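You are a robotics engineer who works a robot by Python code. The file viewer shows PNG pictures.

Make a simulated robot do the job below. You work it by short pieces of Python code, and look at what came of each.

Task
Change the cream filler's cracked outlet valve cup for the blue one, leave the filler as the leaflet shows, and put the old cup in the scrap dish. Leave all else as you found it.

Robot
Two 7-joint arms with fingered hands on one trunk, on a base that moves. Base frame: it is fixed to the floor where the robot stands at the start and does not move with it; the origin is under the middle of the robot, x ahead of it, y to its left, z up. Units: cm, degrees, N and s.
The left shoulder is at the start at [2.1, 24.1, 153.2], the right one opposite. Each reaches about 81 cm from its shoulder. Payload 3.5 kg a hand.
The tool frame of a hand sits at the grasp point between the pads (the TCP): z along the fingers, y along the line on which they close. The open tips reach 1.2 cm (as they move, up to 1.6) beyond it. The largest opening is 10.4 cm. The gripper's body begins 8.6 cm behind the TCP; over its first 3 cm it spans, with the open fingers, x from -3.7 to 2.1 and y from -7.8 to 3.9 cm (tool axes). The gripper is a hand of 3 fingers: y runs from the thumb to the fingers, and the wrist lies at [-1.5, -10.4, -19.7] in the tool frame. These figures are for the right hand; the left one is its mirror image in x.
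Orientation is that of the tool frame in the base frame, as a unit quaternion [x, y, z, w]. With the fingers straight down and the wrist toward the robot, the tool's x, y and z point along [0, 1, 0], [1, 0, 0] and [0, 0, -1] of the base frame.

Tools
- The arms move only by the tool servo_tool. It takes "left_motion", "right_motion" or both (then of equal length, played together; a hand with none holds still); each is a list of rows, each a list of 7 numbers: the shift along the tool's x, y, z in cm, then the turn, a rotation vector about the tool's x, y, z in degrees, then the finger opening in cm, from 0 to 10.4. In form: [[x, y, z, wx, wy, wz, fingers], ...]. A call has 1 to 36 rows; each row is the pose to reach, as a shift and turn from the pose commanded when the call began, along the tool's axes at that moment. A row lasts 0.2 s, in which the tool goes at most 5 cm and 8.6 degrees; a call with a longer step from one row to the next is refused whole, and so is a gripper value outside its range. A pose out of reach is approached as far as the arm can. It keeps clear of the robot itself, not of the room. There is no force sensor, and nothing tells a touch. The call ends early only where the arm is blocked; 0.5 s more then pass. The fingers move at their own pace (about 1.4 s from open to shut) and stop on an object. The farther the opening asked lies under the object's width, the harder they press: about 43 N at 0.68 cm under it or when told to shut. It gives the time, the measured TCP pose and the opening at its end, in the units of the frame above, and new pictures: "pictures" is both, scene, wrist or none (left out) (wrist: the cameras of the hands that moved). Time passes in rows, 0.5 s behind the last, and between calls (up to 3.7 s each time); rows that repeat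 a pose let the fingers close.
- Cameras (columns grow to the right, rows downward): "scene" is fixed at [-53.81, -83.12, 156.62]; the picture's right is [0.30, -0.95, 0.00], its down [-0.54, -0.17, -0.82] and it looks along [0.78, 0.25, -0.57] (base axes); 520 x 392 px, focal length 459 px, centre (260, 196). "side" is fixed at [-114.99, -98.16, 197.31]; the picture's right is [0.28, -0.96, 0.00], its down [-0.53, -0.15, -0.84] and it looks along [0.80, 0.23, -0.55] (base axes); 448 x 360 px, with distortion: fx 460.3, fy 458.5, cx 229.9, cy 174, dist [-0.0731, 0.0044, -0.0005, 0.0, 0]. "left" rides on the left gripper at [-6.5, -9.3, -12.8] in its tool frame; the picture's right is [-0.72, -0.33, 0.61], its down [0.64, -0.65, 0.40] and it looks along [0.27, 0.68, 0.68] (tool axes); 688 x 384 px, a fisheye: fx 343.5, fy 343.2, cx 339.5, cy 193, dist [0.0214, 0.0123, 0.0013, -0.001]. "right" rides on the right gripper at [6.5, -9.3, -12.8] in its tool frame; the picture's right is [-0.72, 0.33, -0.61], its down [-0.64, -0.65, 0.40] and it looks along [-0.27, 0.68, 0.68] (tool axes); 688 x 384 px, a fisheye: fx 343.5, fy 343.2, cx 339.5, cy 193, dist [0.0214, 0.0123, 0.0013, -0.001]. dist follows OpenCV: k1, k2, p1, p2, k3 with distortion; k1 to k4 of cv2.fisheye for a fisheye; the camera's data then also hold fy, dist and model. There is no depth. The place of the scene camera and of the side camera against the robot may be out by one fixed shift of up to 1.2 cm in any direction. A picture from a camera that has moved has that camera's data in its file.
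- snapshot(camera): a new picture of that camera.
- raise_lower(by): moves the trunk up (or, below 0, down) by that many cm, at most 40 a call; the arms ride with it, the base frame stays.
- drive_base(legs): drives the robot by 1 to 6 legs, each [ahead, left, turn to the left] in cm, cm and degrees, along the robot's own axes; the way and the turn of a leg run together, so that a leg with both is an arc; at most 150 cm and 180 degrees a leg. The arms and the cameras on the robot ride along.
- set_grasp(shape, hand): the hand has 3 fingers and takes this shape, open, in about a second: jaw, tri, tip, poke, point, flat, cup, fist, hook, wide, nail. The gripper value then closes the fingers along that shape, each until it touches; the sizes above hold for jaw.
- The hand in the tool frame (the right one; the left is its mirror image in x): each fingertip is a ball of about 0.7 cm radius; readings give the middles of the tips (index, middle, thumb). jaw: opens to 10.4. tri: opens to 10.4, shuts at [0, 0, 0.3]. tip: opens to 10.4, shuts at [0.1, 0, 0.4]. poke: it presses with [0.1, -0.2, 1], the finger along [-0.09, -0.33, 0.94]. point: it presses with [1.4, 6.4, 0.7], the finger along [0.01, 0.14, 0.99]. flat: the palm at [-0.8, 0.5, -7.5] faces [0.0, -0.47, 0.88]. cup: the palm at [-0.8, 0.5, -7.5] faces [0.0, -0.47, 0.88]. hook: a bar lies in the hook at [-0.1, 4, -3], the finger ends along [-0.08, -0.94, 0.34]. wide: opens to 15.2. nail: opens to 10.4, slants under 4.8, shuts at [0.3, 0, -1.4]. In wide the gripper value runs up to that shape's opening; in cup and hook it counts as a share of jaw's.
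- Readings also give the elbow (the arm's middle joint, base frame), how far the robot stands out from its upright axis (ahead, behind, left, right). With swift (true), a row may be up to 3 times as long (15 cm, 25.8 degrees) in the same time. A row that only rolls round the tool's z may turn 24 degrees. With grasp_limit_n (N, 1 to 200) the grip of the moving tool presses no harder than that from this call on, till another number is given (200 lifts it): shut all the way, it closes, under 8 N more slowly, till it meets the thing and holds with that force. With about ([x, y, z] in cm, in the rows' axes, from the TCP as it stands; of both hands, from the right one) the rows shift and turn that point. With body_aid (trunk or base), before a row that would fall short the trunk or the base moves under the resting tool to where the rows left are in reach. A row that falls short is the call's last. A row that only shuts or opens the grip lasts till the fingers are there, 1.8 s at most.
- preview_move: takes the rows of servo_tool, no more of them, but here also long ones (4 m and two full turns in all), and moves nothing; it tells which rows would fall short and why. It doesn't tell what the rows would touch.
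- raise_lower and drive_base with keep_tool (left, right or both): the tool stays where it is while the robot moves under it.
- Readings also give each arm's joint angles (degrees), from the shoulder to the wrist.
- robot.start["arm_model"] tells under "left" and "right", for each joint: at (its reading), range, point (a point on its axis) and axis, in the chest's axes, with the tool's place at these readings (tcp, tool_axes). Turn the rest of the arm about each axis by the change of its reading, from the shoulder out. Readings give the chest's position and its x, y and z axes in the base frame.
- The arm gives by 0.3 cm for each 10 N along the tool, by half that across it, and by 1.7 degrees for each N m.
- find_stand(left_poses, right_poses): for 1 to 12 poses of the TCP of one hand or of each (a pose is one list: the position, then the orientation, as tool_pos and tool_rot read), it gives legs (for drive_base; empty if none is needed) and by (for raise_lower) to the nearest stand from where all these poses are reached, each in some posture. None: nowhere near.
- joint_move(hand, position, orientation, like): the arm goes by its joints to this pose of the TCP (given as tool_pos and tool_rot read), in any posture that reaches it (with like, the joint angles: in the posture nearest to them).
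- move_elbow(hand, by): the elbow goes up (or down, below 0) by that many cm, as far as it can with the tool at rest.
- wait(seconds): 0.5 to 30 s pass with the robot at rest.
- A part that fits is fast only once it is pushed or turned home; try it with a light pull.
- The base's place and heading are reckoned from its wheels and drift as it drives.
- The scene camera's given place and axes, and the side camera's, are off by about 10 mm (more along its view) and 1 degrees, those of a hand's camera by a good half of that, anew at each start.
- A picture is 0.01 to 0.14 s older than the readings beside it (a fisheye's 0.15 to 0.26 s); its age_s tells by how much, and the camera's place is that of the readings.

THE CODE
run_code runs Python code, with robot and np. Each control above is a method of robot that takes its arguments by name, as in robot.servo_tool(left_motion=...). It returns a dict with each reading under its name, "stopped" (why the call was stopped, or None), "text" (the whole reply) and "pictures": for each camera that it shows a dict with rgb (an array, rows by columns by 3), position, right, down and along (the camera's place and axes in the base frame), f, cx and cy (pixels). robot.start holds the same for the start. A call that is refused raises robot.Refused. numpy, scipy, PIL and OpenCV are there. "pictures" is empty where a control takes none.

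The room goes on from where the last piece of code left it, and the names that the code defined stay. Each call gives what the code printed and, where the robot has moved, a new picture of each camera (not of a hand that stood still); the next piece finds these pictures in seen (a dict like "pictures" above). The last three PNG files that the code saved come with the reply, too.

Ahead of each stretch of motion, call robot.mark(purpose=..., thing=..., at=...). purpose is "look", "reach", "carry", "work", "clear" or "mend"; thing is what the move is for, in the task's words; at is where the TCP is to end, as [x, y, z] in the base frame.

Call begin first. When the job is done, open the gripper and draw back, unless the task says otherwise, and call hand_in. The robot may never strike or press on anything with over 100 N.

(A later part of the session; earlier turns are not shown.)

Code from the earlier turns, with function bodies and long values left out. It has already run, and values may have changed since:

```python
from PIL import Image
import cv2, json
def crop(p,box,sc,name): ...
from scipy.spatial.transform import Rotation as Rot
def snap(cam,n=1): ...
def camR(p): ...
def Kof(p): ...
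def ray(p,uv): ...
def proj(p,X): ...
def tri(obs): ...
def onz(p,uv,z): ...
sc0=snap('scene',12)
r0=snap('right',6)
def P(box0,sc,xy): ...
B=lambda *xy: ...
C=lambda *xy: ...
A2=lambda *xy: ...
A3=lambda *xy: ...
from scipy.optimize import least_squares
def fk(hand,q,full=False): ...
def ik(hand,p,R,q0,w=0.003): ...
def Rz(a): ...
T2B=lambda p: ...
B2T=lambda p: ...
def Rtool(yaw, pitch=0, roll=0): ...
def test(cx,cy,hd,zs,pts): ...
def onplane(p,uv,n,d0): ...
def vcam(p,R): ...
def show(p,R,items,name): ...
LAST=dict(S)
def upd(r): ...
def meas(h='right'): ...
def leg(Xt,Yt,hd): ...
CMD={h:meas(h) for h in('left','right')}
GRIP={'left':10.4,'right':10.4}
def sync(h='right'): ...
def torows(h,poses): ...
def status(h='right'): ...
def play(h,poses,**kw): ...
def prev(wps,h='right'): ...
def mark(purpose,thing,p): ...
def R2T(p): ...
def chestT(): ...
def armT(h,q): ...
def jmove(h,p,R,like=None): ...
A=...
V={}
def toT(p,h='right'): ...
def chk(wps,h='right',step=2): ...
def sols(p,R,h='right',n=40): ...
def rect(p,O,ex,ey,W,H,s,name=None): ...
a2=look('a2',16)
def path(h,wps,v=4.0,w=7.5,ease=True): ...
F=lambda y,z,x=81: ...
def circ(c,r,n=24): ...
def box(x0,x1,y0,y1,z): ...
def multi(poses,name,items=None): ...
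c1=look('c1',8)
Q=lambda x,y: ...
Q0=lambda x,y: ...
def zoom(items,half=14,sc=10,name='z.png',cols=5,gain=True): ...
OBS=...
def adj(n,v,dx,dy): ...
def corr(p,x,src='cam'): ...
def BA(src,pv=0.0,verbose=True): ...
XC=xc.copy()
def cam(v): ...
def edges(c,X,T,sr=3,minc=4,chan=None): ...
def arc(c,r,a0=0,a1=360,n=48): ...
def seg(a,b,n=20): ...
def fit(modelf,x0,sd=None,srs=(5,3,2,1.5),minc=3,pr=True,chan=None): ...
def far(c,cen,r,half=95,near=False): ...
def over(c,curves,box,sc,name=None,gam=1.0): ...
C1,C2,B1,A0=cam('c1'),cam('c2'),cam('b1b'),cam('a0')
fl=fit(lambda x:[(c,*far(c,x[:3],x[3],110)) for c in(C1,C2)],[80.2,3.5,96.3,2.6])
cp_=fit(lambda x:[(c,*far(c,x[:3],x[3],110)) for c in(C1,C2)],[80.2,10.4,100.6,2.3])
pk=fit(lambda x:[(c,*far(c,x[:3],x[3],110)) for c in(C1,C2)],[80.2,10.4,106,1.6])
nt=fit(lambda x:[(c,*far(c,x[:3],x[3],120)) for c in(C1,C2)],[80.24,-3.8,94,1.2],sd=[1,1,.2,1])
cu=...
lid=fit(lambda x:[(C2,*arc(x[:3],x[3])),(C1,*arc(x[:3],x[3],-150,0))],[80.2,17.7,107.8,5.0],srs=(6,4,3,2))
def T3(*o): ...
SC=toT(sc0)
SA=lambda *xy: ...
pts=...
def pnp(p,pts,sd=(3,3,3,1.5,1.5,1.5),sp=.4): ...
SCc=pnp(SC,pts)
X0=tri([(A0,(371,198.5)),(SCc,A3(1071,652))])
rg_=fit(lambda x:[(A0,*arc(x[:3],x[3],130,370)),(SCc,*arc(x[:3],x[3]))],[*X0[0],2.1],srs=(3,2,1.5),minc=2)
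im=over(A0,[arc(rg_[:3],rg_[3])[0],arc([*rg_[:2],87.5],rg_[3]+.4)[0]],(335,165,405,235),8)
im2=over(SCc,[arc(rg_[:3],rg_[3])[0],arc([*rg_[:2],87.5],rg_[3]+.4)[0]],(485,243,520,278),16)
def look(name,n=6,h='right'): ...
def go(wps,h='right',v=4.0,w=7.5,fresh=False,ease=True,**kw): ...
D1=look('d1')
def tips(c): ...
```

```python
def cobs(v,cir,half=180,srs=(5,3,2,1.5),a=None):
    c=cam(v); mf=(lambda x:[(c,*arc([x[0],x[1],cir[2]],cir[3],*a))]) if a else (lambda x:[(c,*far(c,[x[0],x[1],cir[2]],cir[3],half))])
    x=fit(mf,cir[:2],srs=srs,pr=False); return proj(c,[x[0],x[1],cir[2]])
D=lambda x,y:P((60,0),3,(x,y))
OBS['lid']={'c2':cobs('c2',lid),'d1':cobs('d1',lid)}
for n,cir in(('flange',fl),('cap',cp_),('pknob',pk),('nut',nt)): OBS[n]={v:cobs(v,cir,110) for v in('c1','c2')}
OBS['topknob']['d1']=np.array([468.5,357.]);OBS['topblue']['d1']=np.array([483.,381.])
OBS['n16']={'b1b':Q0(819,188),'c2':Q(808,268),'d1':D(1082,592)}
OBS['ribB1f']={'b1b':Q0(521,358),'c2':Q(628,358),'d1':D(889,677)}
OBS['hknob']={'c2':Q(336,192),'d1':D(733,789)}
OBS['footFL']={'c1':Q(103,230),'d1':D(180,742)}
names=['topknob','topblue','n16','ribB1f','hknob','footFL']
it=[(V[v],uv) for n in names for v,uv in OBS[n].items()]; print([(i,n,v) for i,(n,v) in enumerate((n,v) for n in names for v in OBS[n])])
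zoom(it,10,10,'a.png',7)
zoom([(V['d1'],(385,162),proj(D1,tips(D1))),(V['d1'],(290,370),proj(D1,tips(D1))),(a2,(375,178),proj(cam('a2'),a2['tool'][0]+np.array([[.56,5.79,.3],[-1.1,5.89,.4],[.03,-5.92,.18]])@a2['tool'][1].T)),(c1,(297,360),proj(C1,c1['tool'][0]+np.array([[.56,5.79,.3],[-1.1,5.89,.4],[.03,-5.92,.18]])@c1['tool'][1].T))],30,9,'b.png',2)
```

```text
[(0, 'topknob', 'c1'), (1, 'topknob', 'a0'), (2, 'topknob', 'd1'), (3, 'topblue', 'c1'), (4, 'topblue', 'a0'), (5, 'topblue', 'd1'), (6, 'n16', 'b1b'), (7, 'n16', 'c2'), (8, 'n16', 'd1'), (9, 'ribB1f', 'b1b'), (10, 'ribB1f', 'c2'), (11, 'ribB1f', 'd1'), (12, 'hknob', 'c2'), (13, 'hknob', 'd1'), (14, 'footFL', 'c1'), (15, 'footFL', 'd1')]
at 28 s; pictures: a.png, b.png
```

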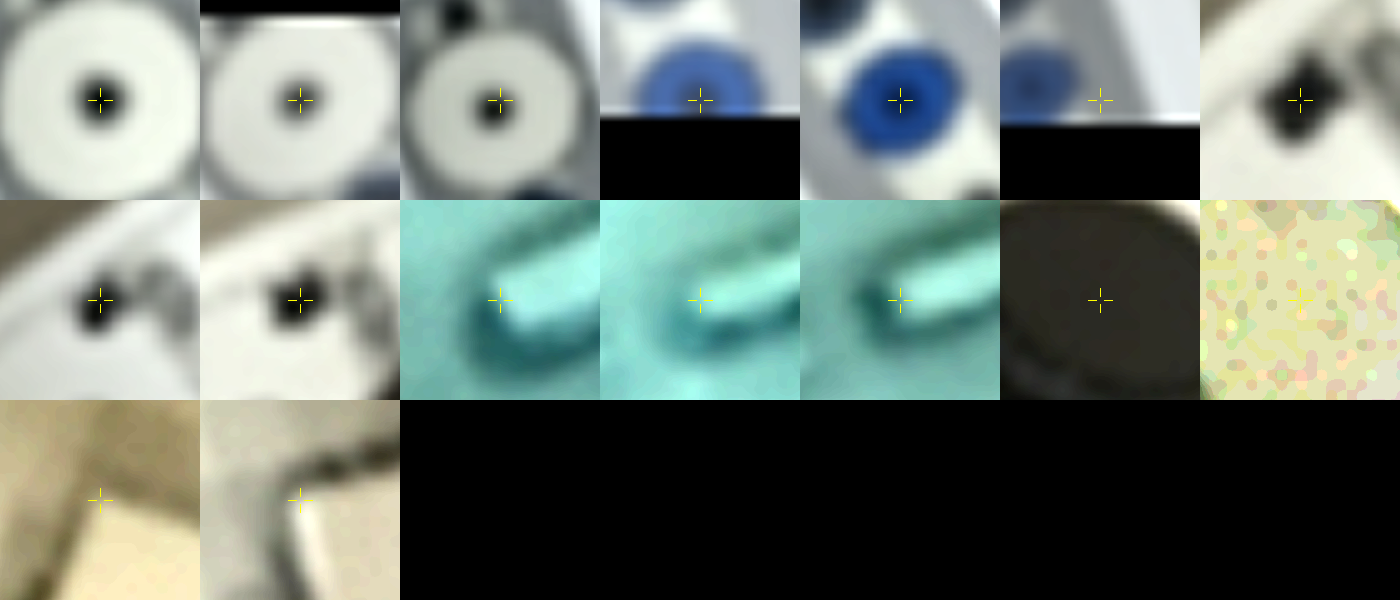

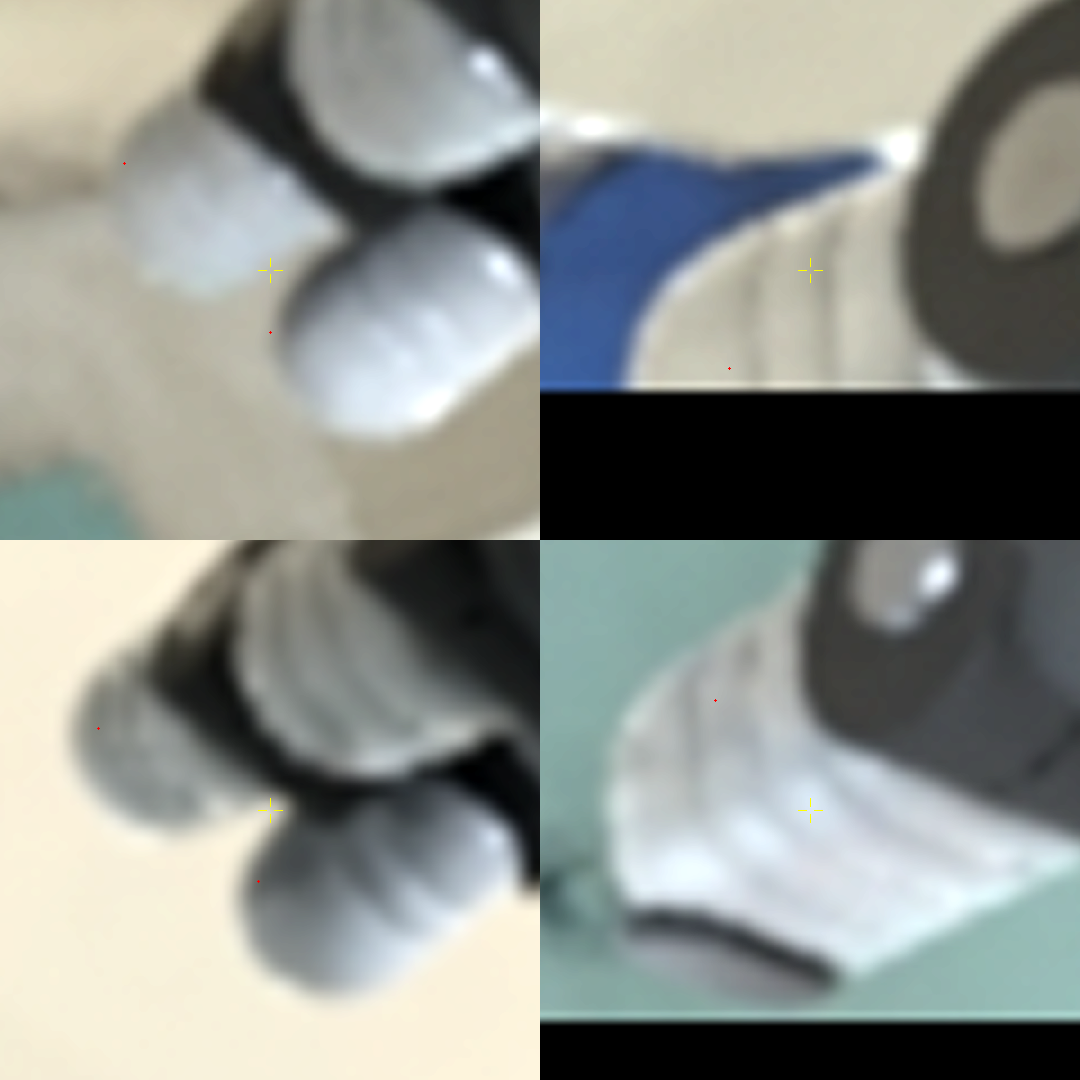

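```python
adj('topknob','d1',-6,8);adj('topblue','d1',-70,-12);adj('n16','c2',-2,2);adj('n16','d1',-3,-1);adj('footFL','c1',-5,-10);adj('footFL','d1',-8,-12);OBS.pop('hknob')
CPn=np.array([6.5,-9.3,-12.8]); CRn=Rot.from_matrix([p['tool'][1].T@camR(p) for p in V.values()]).mean().as_matrix(); print(CRn.T.round(3))
TIPS=[([0.59,7.32,-0.62],(377.8,153.7),3),([-1.1,7.29,-0.47],(396.7,170.3),3),([.56,5.79,.3],(363.3,170.4),3),([-1.1,5.89,.4],(382.2,188.2),3),([.03,-5.92,.18],(290,358),6)]
def toolcam(x=None):
    c={k:r0[k] for k in ('f','fy','cx','cy','dist','model')}; c.update(position=CPn,right=CRn[:,0],down=CRn[:,1],along=CRn[:,2]); return corr(c,XC if x is None else x)
def base(p,src):
    if src=='cam': return p
    t,R=p[src]; q=dict(p); M=R@CRn; q.update(position=t+R@CPn,right=M[:,0],down=M[:,1],along=M[:,2]); return q
def BA(src,pv=(0.0,0.0),usetips=1,verbose=False,store=False):
    names=[n for n in OBS if len(OBS[n])>1]; vs=sorted({v for n in names for v in OBS[n]}); pv=np.repeat(pv,3)
    Bs={v:base(V[v],src if src in V[v] or src=='cam' else 'cam') for v in vs}
    X0=np.array([tri([(corr(Bs[v],XC),uv) for v,uv in OBS[n].items()])[0] for n in names])
    idx={v:[i for i,n in enumerate(names) if v in OBS[n]] for v in vs}; UV={v:np.array([OBS[names[i]][v] for i in idx[v]],float) for v in vs}
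    def f(z):
        x=z[:6];X=z[6:6+X0.size].reshape(-1,3);Dv=z[6+X0.size:].reshape(-1,6)
        r=[((proj(corr(Bs[v],x+Dv[i]*pv),X[idx[v]])-UV[v])/.35).ravel() for i,v in enumerate(vs)]
        tc=toolcam(x); rt=[usetips*(proj(tc,t)-uv)/s for t,uv,s in TIPS]
        return np.r_[np.concatenate(r),np.ravel(rt),x[:3]/.4,x[3:]/.5,Dv.ravel()]
    s=least_squares(f,np.r_[XC,X0.ravel(),np.zeros(6*len(vs))],loss='soft_l1',f_scale=2)
    m=sum(len(OBS[n]) for n in names)*2; cov=np.linalg.inv(s.jac.T@s.jac)
    print(src,pv[::3],'x',s.x[:6].round(2),'sd',np.sqrt(np.diag(cov))[:6].round(2),'rms px',(np.sqrt(np.mean(s.fun[:m]**2))*.35).round(2),'cost',s.cost.round(1),'tips',s.fun[m:m+10].round(1))
    X=dict(zip(names,s.x[6:6+X0.size].reshape(-1,3).round(2))); Dv=s.x[6+X0.size:].reshape(-1,6)*pv
    if verbose: print(X); print(dict(zip(vs,Dv.round(2).tolist())))
    if store:
        for i,v in enumerate(vs): V[v]['fix']=corr(Bs[v],s.x[:6]+Dv[i])
    return s.x[:6],X
for src in('cam','tool'):
    for pv in((0,0),(.07,.1)):
        for ut in(0,1): BA(src,pv,ut)
_=BA('cam',(.07,.1),1,True)
```

```text
[[-0.719  0.326 -0.613]
 [-0.641 -0.653  0.405]
 [-0.268  0.684  0.678]]
cam [0 0] x [-1.7   1.06  0.42 -0.65  0.52  0.07] sd [0.32 0.13 0.17 0.08 0.11 0.05] rms px 0.31 cost 40.1 tips [ 0. -0.  0. -0.  0. -0.  0. -0.  0. -0.]
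cam [0 0] x [-0.51  0.56 -0.17 -0.78  0.53  0.1 ] sd [0.09 0.07 0.07 0.08 0.12 0.05] rms px 0.4 cost 55.7 tips [ 0.6 -2.7 -0.3 -1.9  0.1 -1.1 -0.3 -1.4  0.9 -1.3]
cam [0.07 0.1 ] x [-0.13  0.47 -0.24 -0.7   0.44 -0.  ] sd [0.34 0.19 0.25 0.19 0.23 0.12] rms px 0.13 cost 13.5 tips [-0. -0. -0. -0. -0. -0. -0. -0. -0. -0.]
cam [0.07 0.1 ] x [-0.38  0.34 -0.1  -0.69  0.38 -0.02] sd [0.12 0.11 0.18 0.19 0.22 0.13] rms px 0.13 cost 16.6 tips [ 0.3 -1.4 -0.6 -0.6 -0.2  0.2 -0.6 -0.   0.5 -0.4]
tool [0 0] x [-0.32  0.08 -0.04 -0.68  0.12  0.05] sd [0.26 0.11 0.14 0.07 0.1  0.04] rms px 0.3 cost 28.2 tips [ 0. -0. -0.  0. -0.  0. -0.  0.  0.  0.]
tool [0 0] x [-0.35  0.12 -0.03 -0.65  0.13  0.05] sd [0.09 0.06 0.07 0.07 0.1  0.04] rms px 0.3 cost 30.8 tips [ 0.6 -0.3 -0.2  0.6  0.1  1.5 -0.2  1.2  0.6  0.6]
tool [0.07 0.1 ] x [-0.08  0.16 -0.12 -0.55  0.11 -0.05] sd [0.34 0.19 0.24 0.18 0.22 0.12] rms px 0.14 cost 12.8 tips [-0. -0. -0.  0. -0.  0. -0.  0. -0.  0.]
tool [0.07 0.1 ] x [-0.29  0.29 -0.02 -0.53  0.08 -0.06] sd [0.12 0.11 0.18 0.18 0.21 0.12] rms px 0.14 cost 14.3 tips [ 0.5 -0.9 -0.4 -0.  -0.1  0.8 -0.4  0.6  0.4  0.1]
cam [0.07 0.1 ] x [-0.38  0.34 -0.1  -0.69  0.38 -0.02] sd [0.12 0.11 0.18 0.19 0.22 0.13] rms px 0.13 cost 16.6 tips [ 0.3 -1.4 -0.6 -0.6 -0.2  0.2 -0.6 -0.   0.5 -0.4]
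{'noz': array([ 80.22,   3.93, 101.08]), 'stud': array([80.25, -3.34, 94.14]), 'cup': array([96.63, 15.87, 89.7 ]), 'tube': array([95.65,  3.56, 88.26]), 'mathole': array([92.89, 27.58, 86.8 ]), 'blue11': array([123.87,  18.49,  95.9 ]), 'knob12': array([123.88,  10.43,  95.81]), 'bigpeg': array([ 95.54, -19.98,  88.17]), 'topknob': array([118.72,  -9.17,  89.92]), 'topblue': array([118.37, -14.02,  89.99]), 'lidknob': array([120.21,  10.58,  90.22]), 'lid': array([ 80.17,  18.97, 107.08]), 'flange': array([80.24,  3.91, 96.1 ]), 'cap': array([ 80.23,  10.99, 100.15]), 'pknob': array([ 80.2 ,  10.98, 105.72]), 'nut': array([80.25, -3.35, 93.86]), 'n16': array([121.66,  21.81,  92.53]), 'ribB1f': array([108.06,  21.59,  88.08]), 'footFL': array([74.32, 28.14, 87.35])}
{'a0': [0.01, 0.01, -0.0, -0.02, 0.03, 0.01], 'b1b': [-0.05, -0.02, -0.01, 0.03, -0.09, -0.0], 'c1': [0.04, 0.0, 0.07, -0.04, 0.13, 0.05], 'c2': [-0.05, 0.02, -0.05, 0.1, 0.13, -0.05], 'd1': [0.05, 0.03, -0.01, -0.15, -0.18, -0.01]}
at 28 s; pictures: none, as the robot has not moved
```

```python
def addavg(p):
    t,R=p['tool']; Rc=camR(p)@CRn.T; tc=p['position']-Rc@CPn
    p['avg']=((t+tc)/2,Rot.from_matrix([R,Rc]).mean().as_matrix())
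for p in V.values(): addavg(p)
BA('avg',(0,0))
XC,M=BA('avg',(.06,.08),1,True,True)
def cam(v):
    p=V[v]
    if 'fix' in p: return p['fix']
    addavg(p); return corr(base(p,'avg'),XC)
def toolof(c):
    tc=toolcam(); R=camR(c)@camR(tc).T; return c['position']-R@tc['position'],R
def rv(Ra,Rb): return np.degrees(Rot.from_matrix(Ra@Rb.T).as_rotvec())
C1,C2,B1,A0,D1=[cam(v) for v in('c1','c2','b1b','a0','d1')]
t,R=toolof(D1); print('d1 tool by vision',t.round(2),rv(R,CMD['right'][1]).round(2))
lid=fit(lambda x:[(C2,*arc(x[:3],x[3])),(D1,*arc(x[:3],x[3])),(C1,*arc(x[:3],x[3],-150,0))],[*M['lid'],5.25],srs=(3,2))
pts=[(SA(443,455),M['noz']),(SA(509,711),M['stud']),(SA(672,511),M['cup']),(SA(378,260),M['pknob']),(SA(305,155),M['lid']),(SA(785,686),M['tube']),(A3(401,432),M['bigpeg']),(SA(437,573),M['flange']),(SA(372,397),M['cap']),(A3(722,159),M['topknob']),(A3(790,215),M['topblue']),(A2(227,479),M['blue11']),(A2(328,551),M['knob12'])]
SCc=pnp(SC,pts)
X0=tri([(A0,(371,198.5)),(SCc,A3(1071,652))]);print(X0)
rg_=fit(lambda x:[(A0,*arc(x[:3],x[3],130,370)),(SCc,*arc(x[:3],x[3]))],[*X0[0],1.85],srs=(3,2,1.5),minc=2)
```

```text
avg [0 0] x [-0.42  0.34 -0.09 -0.71  0.31  0.08] sd [0.09 0.06 0.07 0.07 0.11 0.04] rms px 0.3 cost 32.2 tips [ 0.6 -1.5 -0.3 -0.7  0.1  0.2 -0.3 -0.1  0.8 -0.3]
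avg [0.06 0.08] x [-0.34  0.33 -0.07 -0.62  0.24 -0.02] sd [0.11 0.1  0.16 0.17 0.2  0.11] rms px 0.15 cost 15.8 tips [ 0.3 -1.2 -0.5 -0.4 -0.2  0.5 -0.5  0.2  0.5 -0.2]
{'noz': array([ 80.19,   3.95, 101.07]), 'stud': array([80.23, -3.29, 94.12]), 'cup': array([96.5 , 15.93, 89.73]), 'tube': array([95.55,  3.64, 88.27]), 'mathole': array([92.75, 27.62, 86.84]), 'blue11': array([123.93,  18.64,  95.73]), 'knob12': array([123.86,  10.54,  95.68]), 'bigpeg': array([ 95.51, -19.86,  88.11]), 'topknob': array([118.69,  -9.  ,  89.84]), 'topblue': array([118.36, -13.85,  89.9 ]), 'lidknob': array([120.  ,  10.68,  90.24]), 'lid': array([ 80.12,  18.98, 107.05]), 'flange': array([80.2 ,  3.94, 96.1 ]), 'cap': array([ 80.18,  11.  , 100.15]), 'pknob': array([ 80.15,  10.98, 105.71]), 'nut': array([80.23, -3.3 , 93.84]), 'n16': array([121.61,  21.94,  92.43]), 'ribB1f': array([107.93,  21.68,  88.05]), 'footFL': array([74.22, 28.11, 87.42])}
{'a0': [0.01, 0.01, 0.0, -0.01, 0.01, 0.0], 'b1b': [-0.01, -0.03, 0.01, 0.05, -0.04, -0.02], 'c1': [-0.0, -0.0, 0.04, -0.03, 0.05, 0.05], 'c2': [-0.03, 0.02, -0.04, 0.06, 0.12, -0.02], 'd1': [0.04, 0.03, -0.01, -0.1, -0.13, -0.01]}
d1 tool by vision [ 80.32  18.86 112.58] [ 0.1   0.03 -0.2 ]
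  fit [ 80.177  18.988 107.04    5.231] n 125 of 144 med px 0.53
pnp [ 0.93 -0.14 -0.22 -0.01 -0.12  0.1 ] rms 0.37
(array([110.49, -39.82,  88.97]), [array([-0.3,  0.3]), array([ 0.2, -0.2])])
  fit [110.461 -39.929  89.095   1.823] n 89 of 96 med px 0.18
at 28 s; pictures: none, as the robot has not moved
```

```python
def grip(g,lim=None,h='right',hold=0):
    kw={} if lim is None else {'grasp_limit_n':lim}
    p,R=CMD[h]; return play(h,[(p,R,g)]*(1+hold),**kw)
HOP=np.array([80.0,18.97,105.6])
r=go([(HOP,None,12.6)],v=2.5); D2=look('d2',4)
r=grip(8.5,30); D3=look('d3'); print(LAST['right_fingertips'])
im=over(D2,[arc(lid[:3],lid[3])[0]],(100,60,500,384),2); im2=over(D3,[arc(lid[:3],lid[3])[0]],(100,60,500,384),2); Image.fromarray(np.hstack([im,im2])).save('a.png')
```

```text
right t 29.6 pos [ 79.79  19.1  105.71] err [-0.21  0.13  0.11] rot err [ 0.1 -0.  -0.2] open 12.7 q [71.4, 4.7, -87.7, 100.2, 33.3, -86.0, 77.9] elbow [ 80.55 -15.11 124.31]
right t 30.9 pos [ 80.01  19.04 105.98] err [0.01 0.07 0.38] rot err [ 0.3 -0.1 -0.2] open 9.29 q [71.6, 4.7, -87.4, 100.2, 33.4, -86.1, 77.9] elbow [ 80.52 -14.96 124.51]
[[0.62, 5.7, 0.25], [-1.17, 5.32, 0.43], [-0.09, -5.78, 0.18]]
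at 31 s; pictures: scene, right, side, a.png
```

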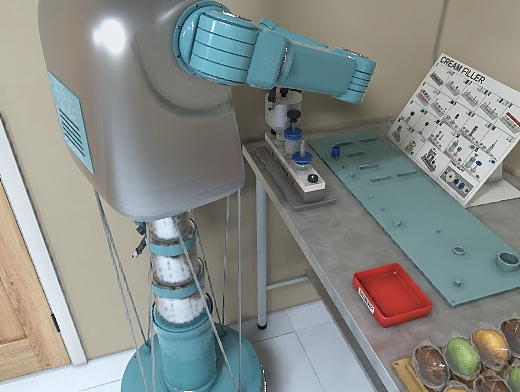

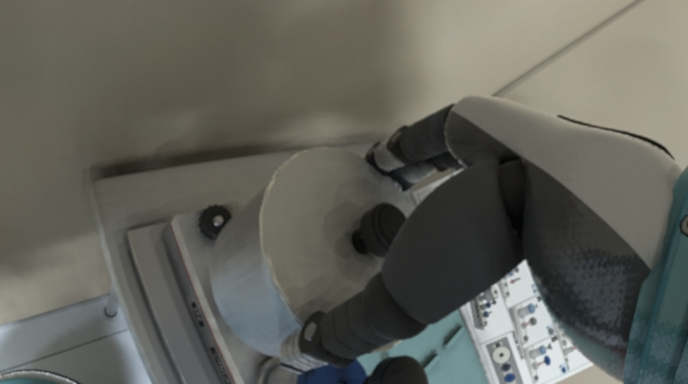

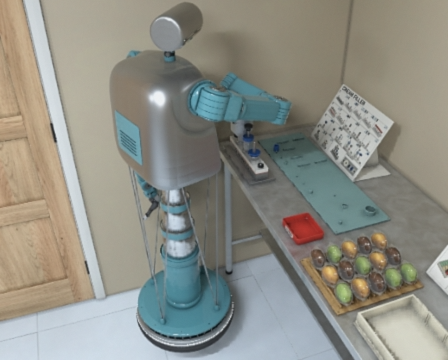

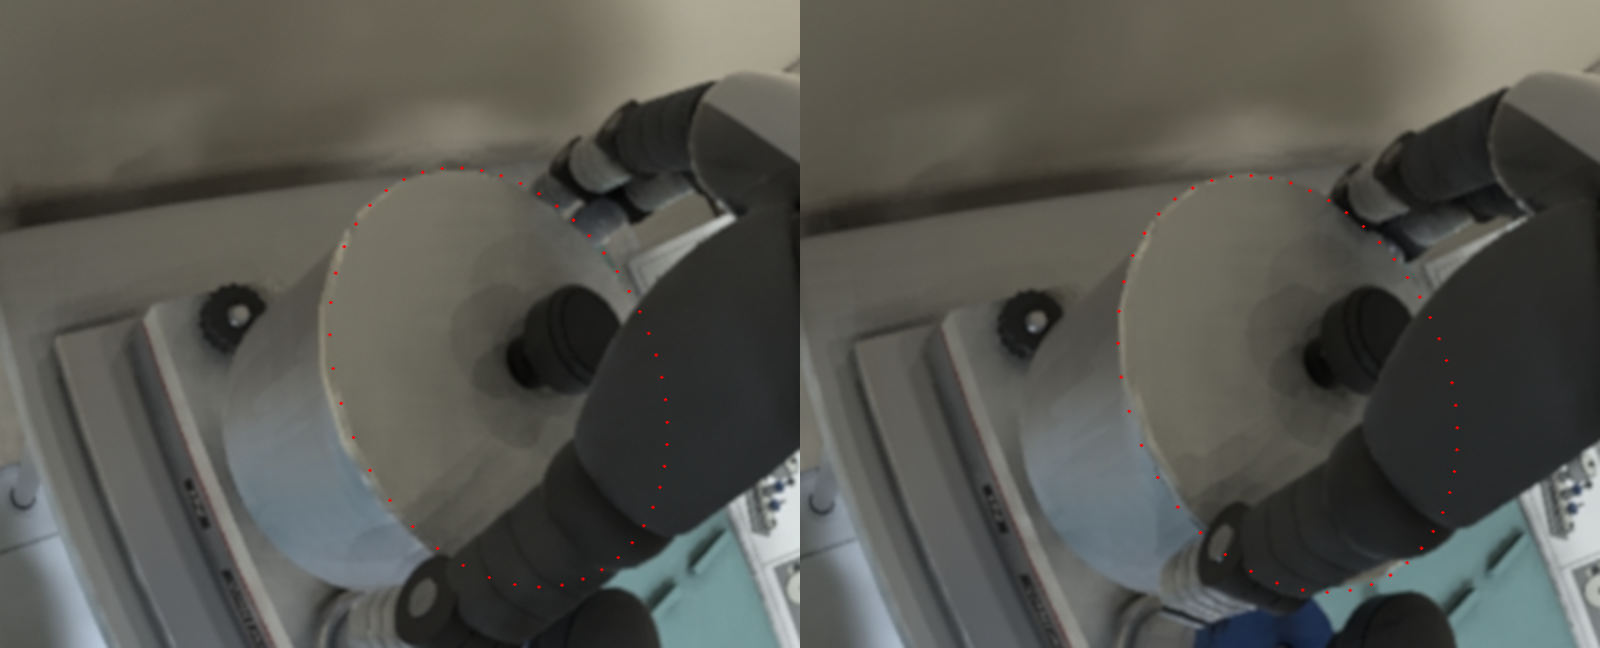

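```python
def rel(d,h='right'): return CMD[h][0]+np.array(d,float)
def side(vs,box,sc,name='a.png',gam=.8):
    Image.fromarray(np.hstack([over(V[v] if isinstance(v,str) else v,[],box,sc,None,gam) for v in vs])).save(name)
s_before=toT(snap('scene',4))
r=go([(rel([0,0,.8]),)],v=.5); D4=look('d4'); print(LAST['right_fingertips'])
side(['d3','d4'],(100,120,440,384),2.3)
s_after=toT(snap('scene',4)); side([s_before,s_after],(250,85,340,215),7,'b.png',1)
```

```text
right t 32.2 pos [ 79.96  18.95 106.45] err [-0.04 -0.02  0.05] rot err [-0.1  0.1 -0.3] open 9.35 q [72.0, 4.7, -86.8, 100.7, 34.3, -86.9, 77.6] elbow [ 80.39 -14.91 124.68]
[[0.62, 5.7, 0.25], [-1.17, 5.32, 0.43], [-0.06, -5.79, 0.21]]
at 32 s; pictures: scene, right, side, a.png, b.png
```

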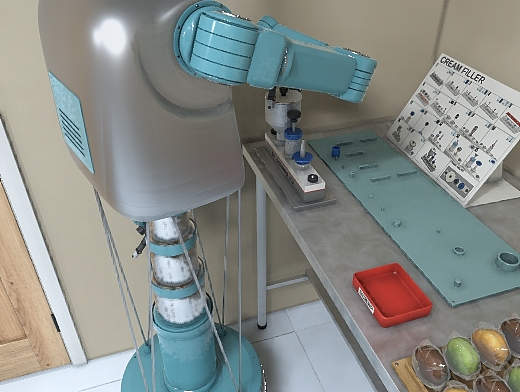

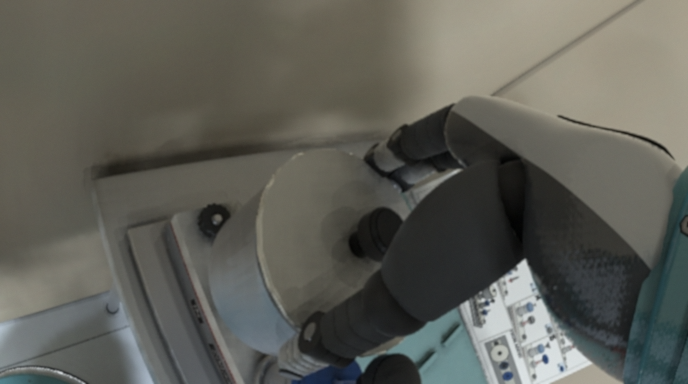

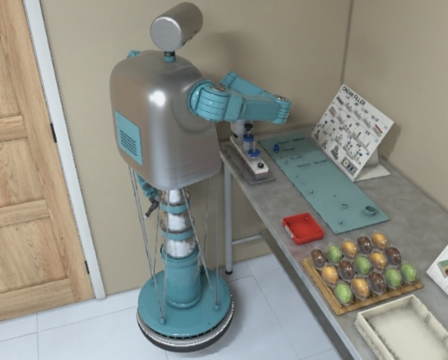

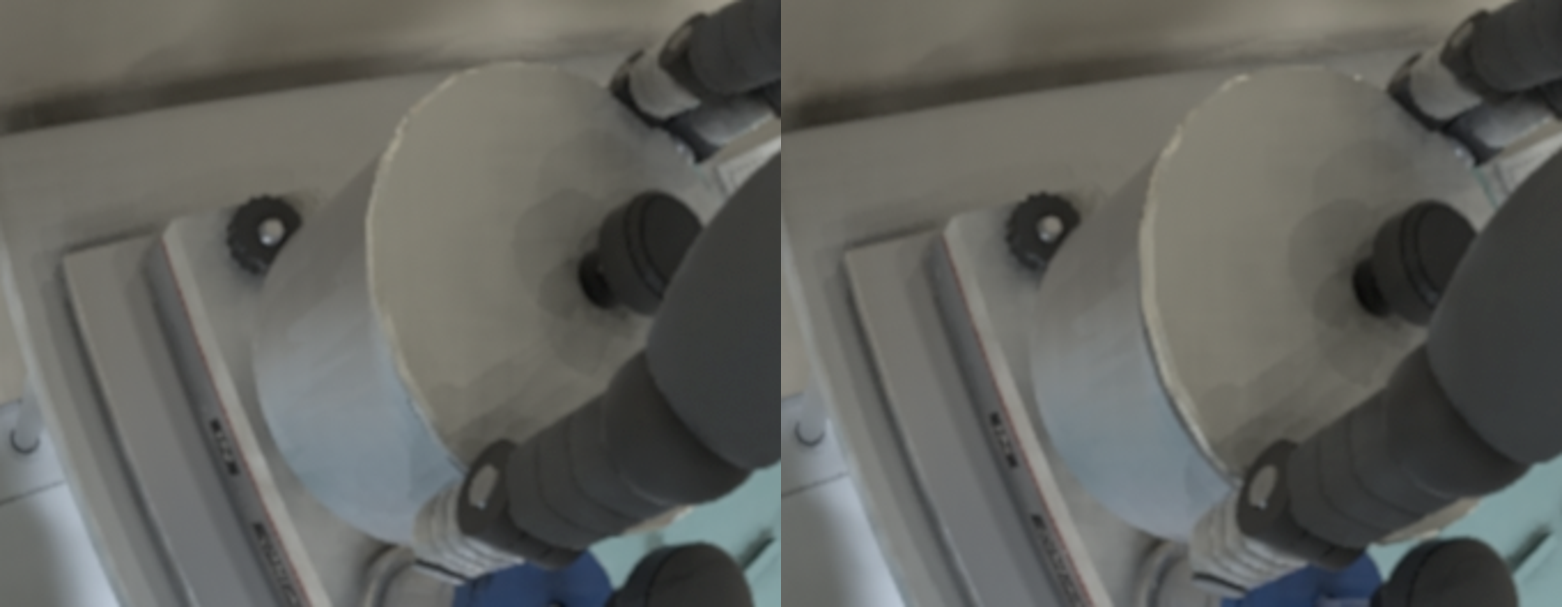

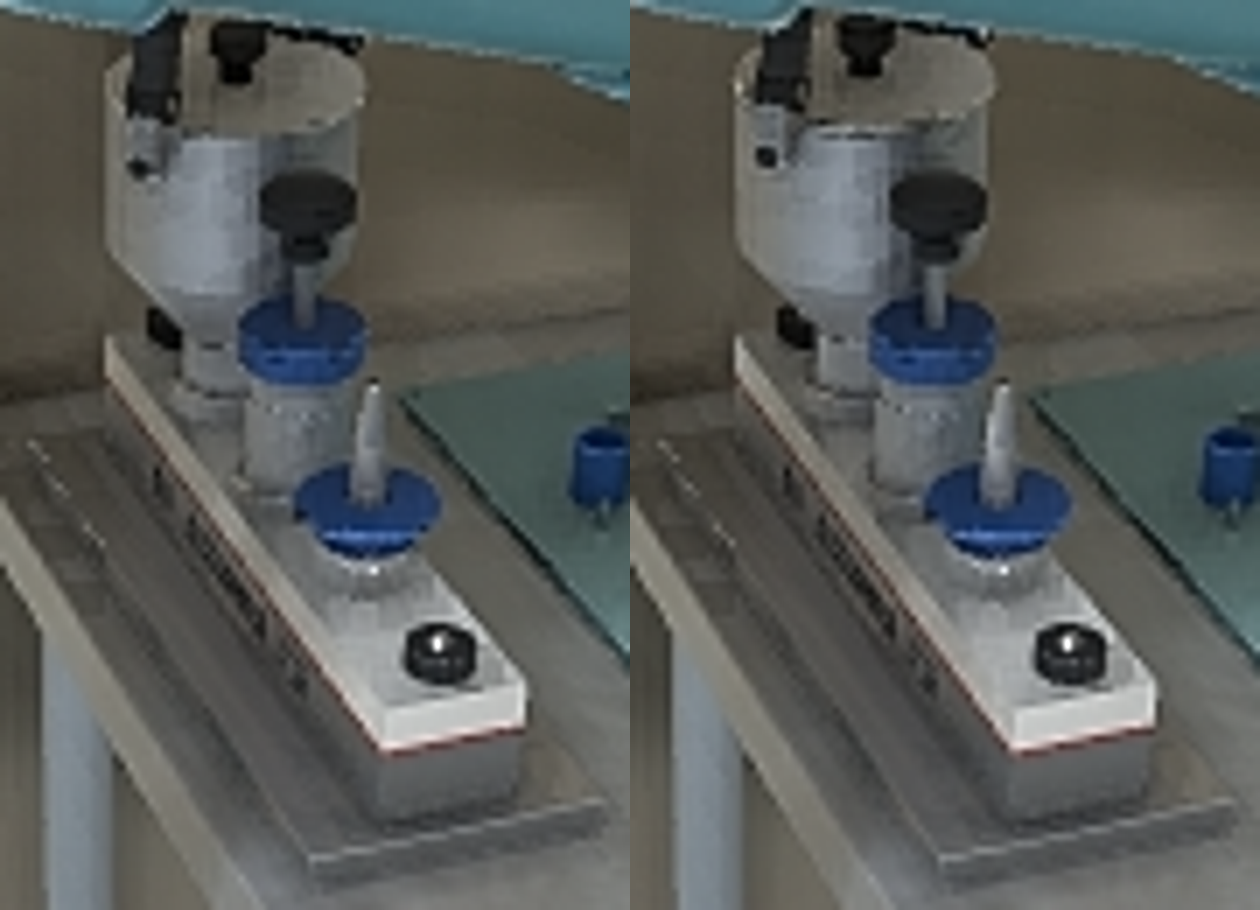

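```python
def shift(a,b,box):
    g=lambda p:cv2.GaussianBlur(cv2.cvtColor(p['rgb'],cv2.COLOR_RGB2GRAY).astype(np.float32),(0,0),.7)
    x0,y0,x1,y1=box; W=np.array([[1,0,x0],[0,1,y0]],np.float32)
    try: cc,W=cv2.findTransformECC(g(a)[y0:y1,x0:x1].copy(),g(b),W,cv2.MOTION_TRANSLATION,(3,100,1e-5),None,1)
    except Exception as e: return None
    return (W[:,2]-[x0,y0]).round(2),round(cc,3)
print('scene: cone',shift(s_before,s_after,(263,114,282,130)),'knob',shift(s_before,s_after,(279,89,290,99)),'cap',shift(s_before,s_after,(284,126,304,142)),'neck',shift(s_before,s_after,(273,131,284,143)))
for a,b in(('d2','d3'),('d3','d4')):
    print(a,b,'nut',shift(V[a],V[b],(196,202,222,236)),'foot',shift(V[a],V[b],(118,215,145,245)),'IN',shift(V[a],V[b],(185,295,210,330)),'hopper low',shift(V[a],V[b],(208,275,250,350)),'knob',shift(V[a],V[b],(345,205,375,260)),'pk',shift(V[a],V[b],(365,350,420,383)))
side([s_before,s_after],(258,90,308,155),14,'b.png',1)
```

```text
scene: cone (array([ 0.11, -0.62]), 0.993) knob (array([-0.26, -1.01]), 0.988) cap (array([0.17, 0.08]), 0.984) neck (array([ 0.23, -0.29]), 0.941)
d2 d3 nut (array([-1.18,  3.03]), 0.991) foot (array([-0.38,  2.77]), 0.984) IN (array([-0.73,  2.83]), 0.992) hopper low (array([-0.93,  2.46]), 0.973) knob (array([-1.41,  0.09]), 0.996) pk (array([5.21, 3.02]), 0.547)
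d3 d4 nut (array([-0.99, -1.41]), 0.989) foot (array([ 0.56, -1.76]), 0.994) IN (array([-0.78, -3.21]), 0.99) hopper low (array([-1.56, -3.51]), 0.934) knob (array([-2.83,  3.8 ]), 0.994) pk (array([-6.52, -1.71]), 0.947)
at 32 s; pictures: b.png
```

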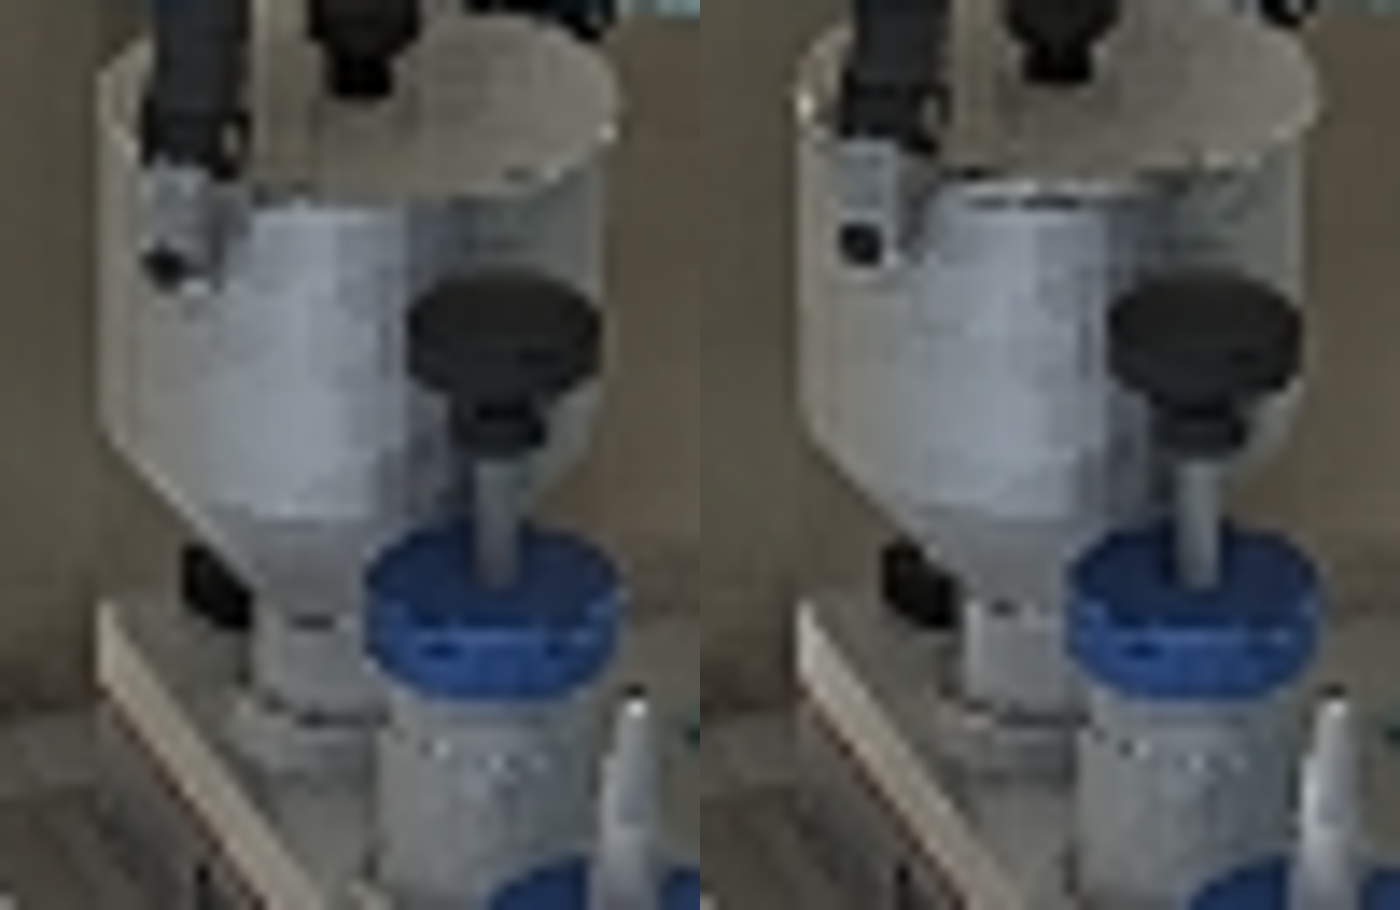

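```python
r=grip(7.5,45); print(LAST['right_fingertips'])
r=go([(rel([0,0,.6]),)],v=.5); D5=look('d5'); print(LAST['right_fingertips'])
s3=toT(snap('scene',4)); side([s_after,s3],(258,90,308,155),14,'b.png',1)
print('scene: cone',shift(s_after,s3,(263,114,282,130)),'knob',shift(s_after,s3,(279,89,290,99)),'cap',shift(s_after,s3,(284,126,304,142)))
side(['d4','d5'],(100,120,440,384),2.3)
```

```text
right t 32.7 pos [ 79.96  18.98 106.46] err [-0.04  0.01  0.06] rot err [-0.1  0.1 -0.3] open 9.4 q [72.0, 4.7, -86.8, 100.7, 34.3, -86.9, 77.6] elbow [ 80.39 -14.91 124.68]
[[0.62, 5.7, 0.25], [-1.12, 5.29, 0.51], [0.04, -5.66, 0.15]]
right t 33.8 pos [ 79.53  19.08 107.71] err [-0.47  0.11  0.71] rot err [-0.9  1.7 -0.2] open 6.36 q [73.8, 4.0, -85.9, 100.0, 38.1, -87.7, 77.1] elbow [ 80.85 -14.36 125.38]
[[0.49, 3.28, 0.48], [-1.16, 3.43, 0.26], [-0.14, -3.84, 0.45]]
scene: cone (array([-3.39,  2.58]), 0.937) knob None cap (array([-0.3 , -0.38]), 0.948)
at 34 s; pictures: scene, right, side, b.png, a.png
```

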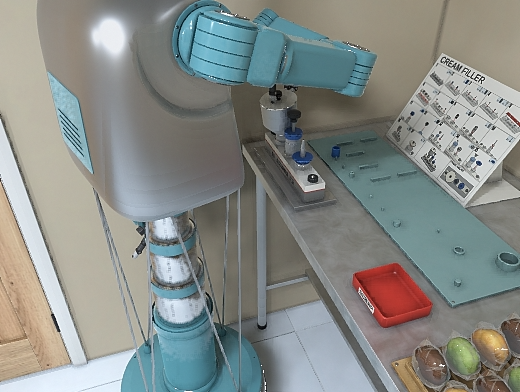

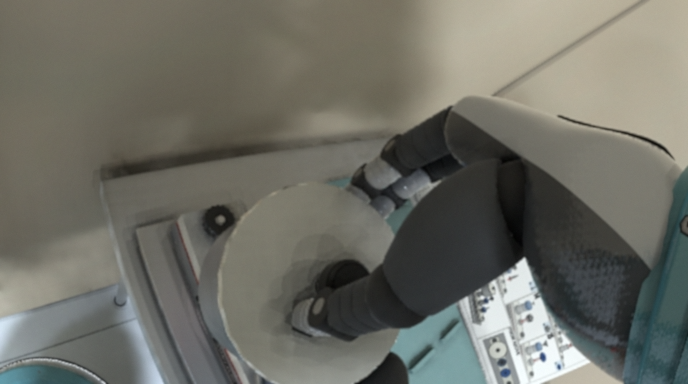

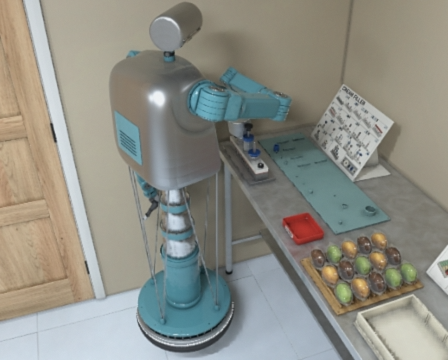

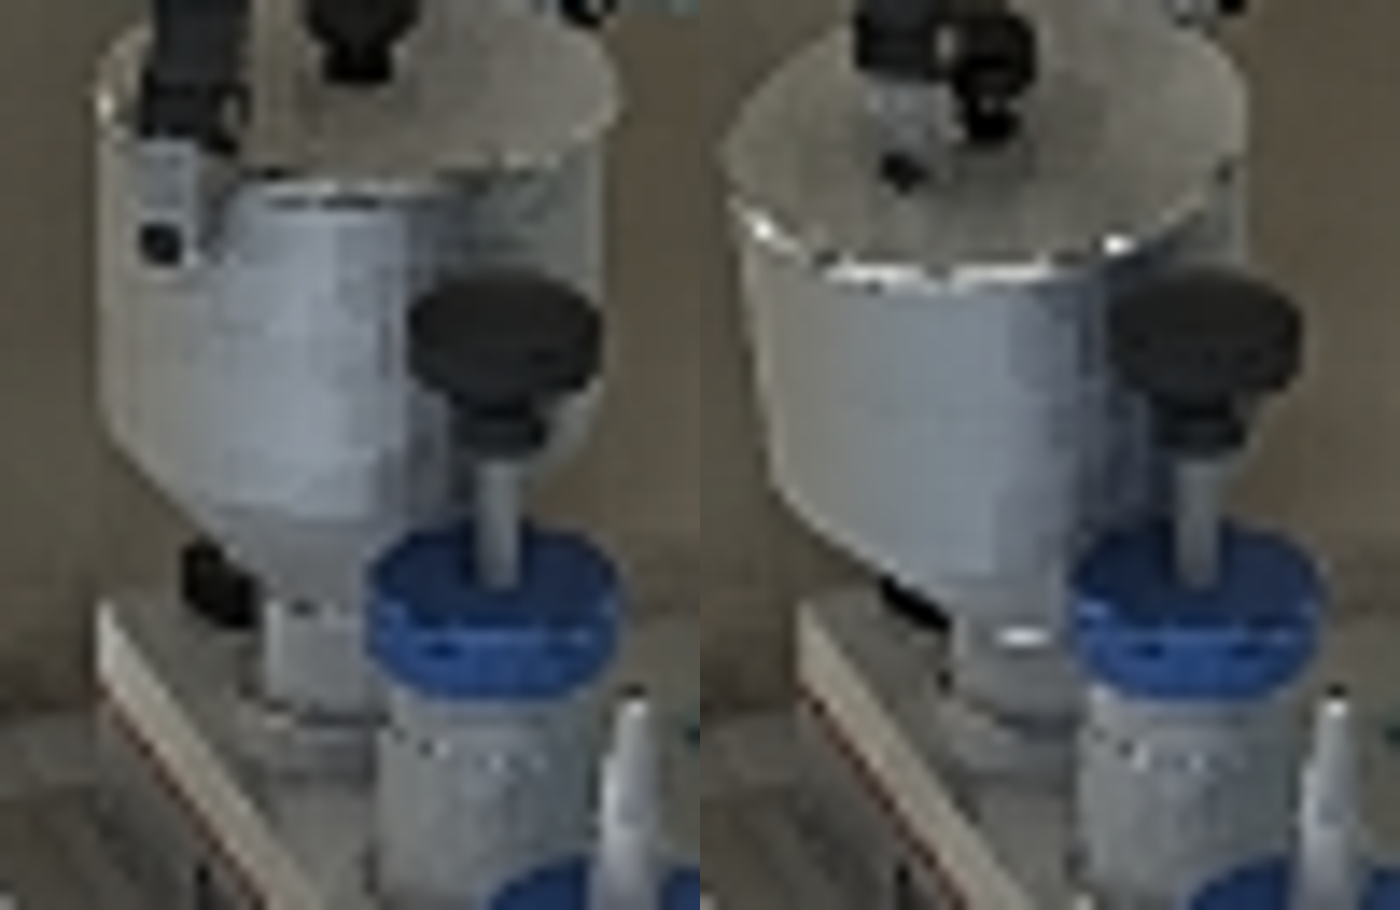

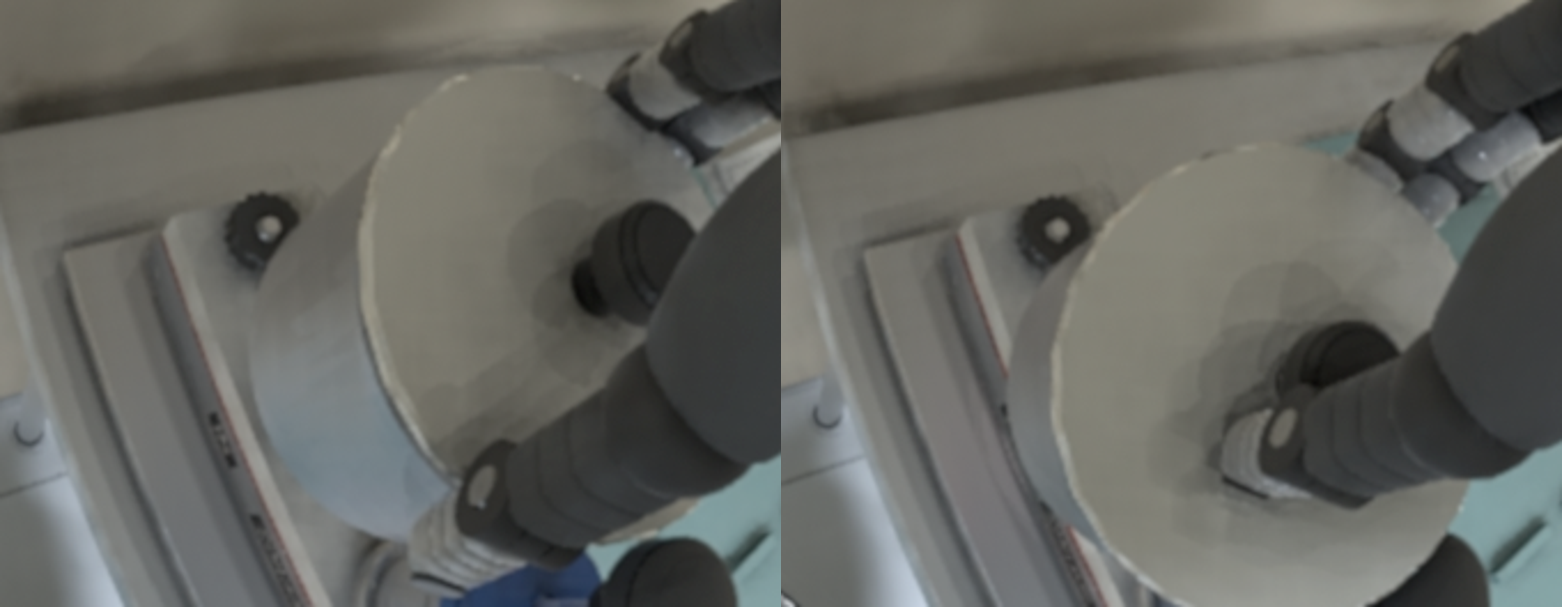

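```python
def withimg(c,p): q=dict(c); q['rgb']=p['rgb']; return q
S3=withimg(SCc,s3)
def tcirc(base_,tilt,h,r,a0=0,a1=360,n=48):
    X,T=arc([0,0,h],r,a0,a1,n); R=Rot.from_rotvec(np.radians([*tilt,0])).as_matrix(); return X@R.T+base_,T@R.T
x=fit(lambda x:[(D5,*tcirc(x[:3],x[3:5],0,5.23,0,220)),(S3,*tcirc(x[:3],x[3:5],0,5.23))],[78.2,18.3,107,3,-9],srs=(10,6,4,3,2))
ax=Rot.from_rotvec(np.radians([*x[3:5],0])).apply([0,0,1]); print('axis',ax,'foot at z=93',x[:3]-ax*(x[2]-93)/ax[2])
print('tips',tips(D5))
cur=[tcirc(x[:3],x[3:5],h,r)[0] for h,r in((0,5.23),(-6.8,5.05))]
over(D5,cur,(100,120,440,384),3,'a.png'); over(S3,cur,(252,85,312,155),14,'b.png')
```

```text
fit [ 78.242  17.692 107.173   4.141  -9.89 ] n 87 of 96 med px 0.41
axis [-0.17160121 -0.07185238  0.98254275] foot at z=93 [80.71689974 18.72860352 93.        ]
tips [[ 81.92853899  21.34861032 107.12189611]
 [ 83.00062572  20.08332277 107.32944721]
 [ 76.44882214  16.7667407  107.38905514]]
at 34 s; pictures: a.png, b.png
```

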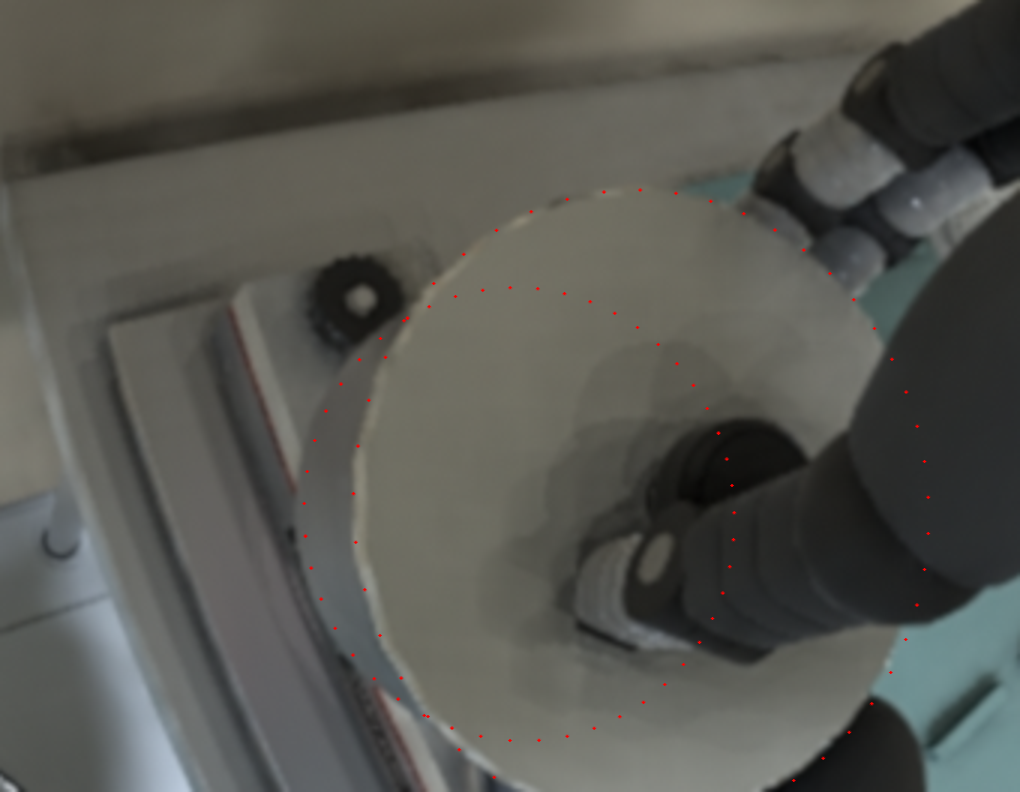

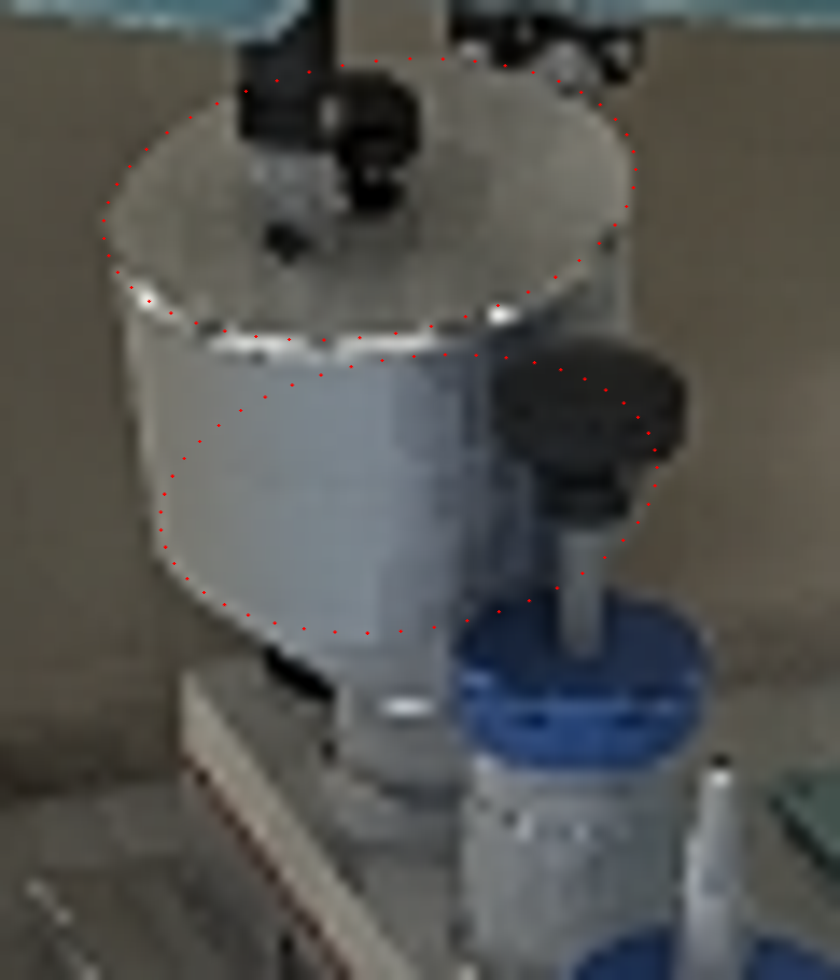

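```python
Ru=Rot.from_rotvec(np.radians([*x[3:5],0])).inv().as_matrix(); t,R=V['d5']['avg']
tn=Ru@(t-x[:3])+np.array([80.17,18.99,107.05]); Rn=Ru@R
tn=tn-np.array([.05,.1,.08])-[0,0,.15]; print(tn)
mark('mend','cream filler hopper',tn)
r=go([(tn,Rn)],v=.6,w=2); D6=look('d6'); print(LAST['right_fingertips'])
S4=withimg(SCc,toT(snap('scene',4)))
x=fit(lambda x:[(D6,*tcirc(x[:3],x[3:5],0,5.23,0,220)),(S4,*tcirc(x[:3],x[3:5],0,5.23))],[80.2,19,107,0,0],srs=(6,4,3,2))
cur=[tcirc(x[:3],x[3:5],h,r)[0] for h,r in((0,5.23),(-6.8,5.05))]
over(D6,cur,(100,120,440,384),3,'a.png'); over(S4,cur,(252,85,312,155),14,'b.png')
```

```text
[ 81.58144712  20.32724384 107.03408362]
right t 35.8 pos [ 81.54  20.42 107.16] err [-0.04  0.1   0.13] rot err [ 0.2 -0.1 -0.4] open 7.58 q [74.3, 0.8, -81.1, 85.3, 49.6, -84.4, 66.4] elbow [ 80.17 -12.71 126.17]
[[0.61, 4.48, 0.34], [-1.1, 4.37, 0.36], [-0.05, -4.55, 0.38]]
  fit [ 80.397  19.118 106.885   0.805  -1.209] n 91 of 96 med px 0.35
at 36 s; pictures: scene, right, side, a.png, b.png
```

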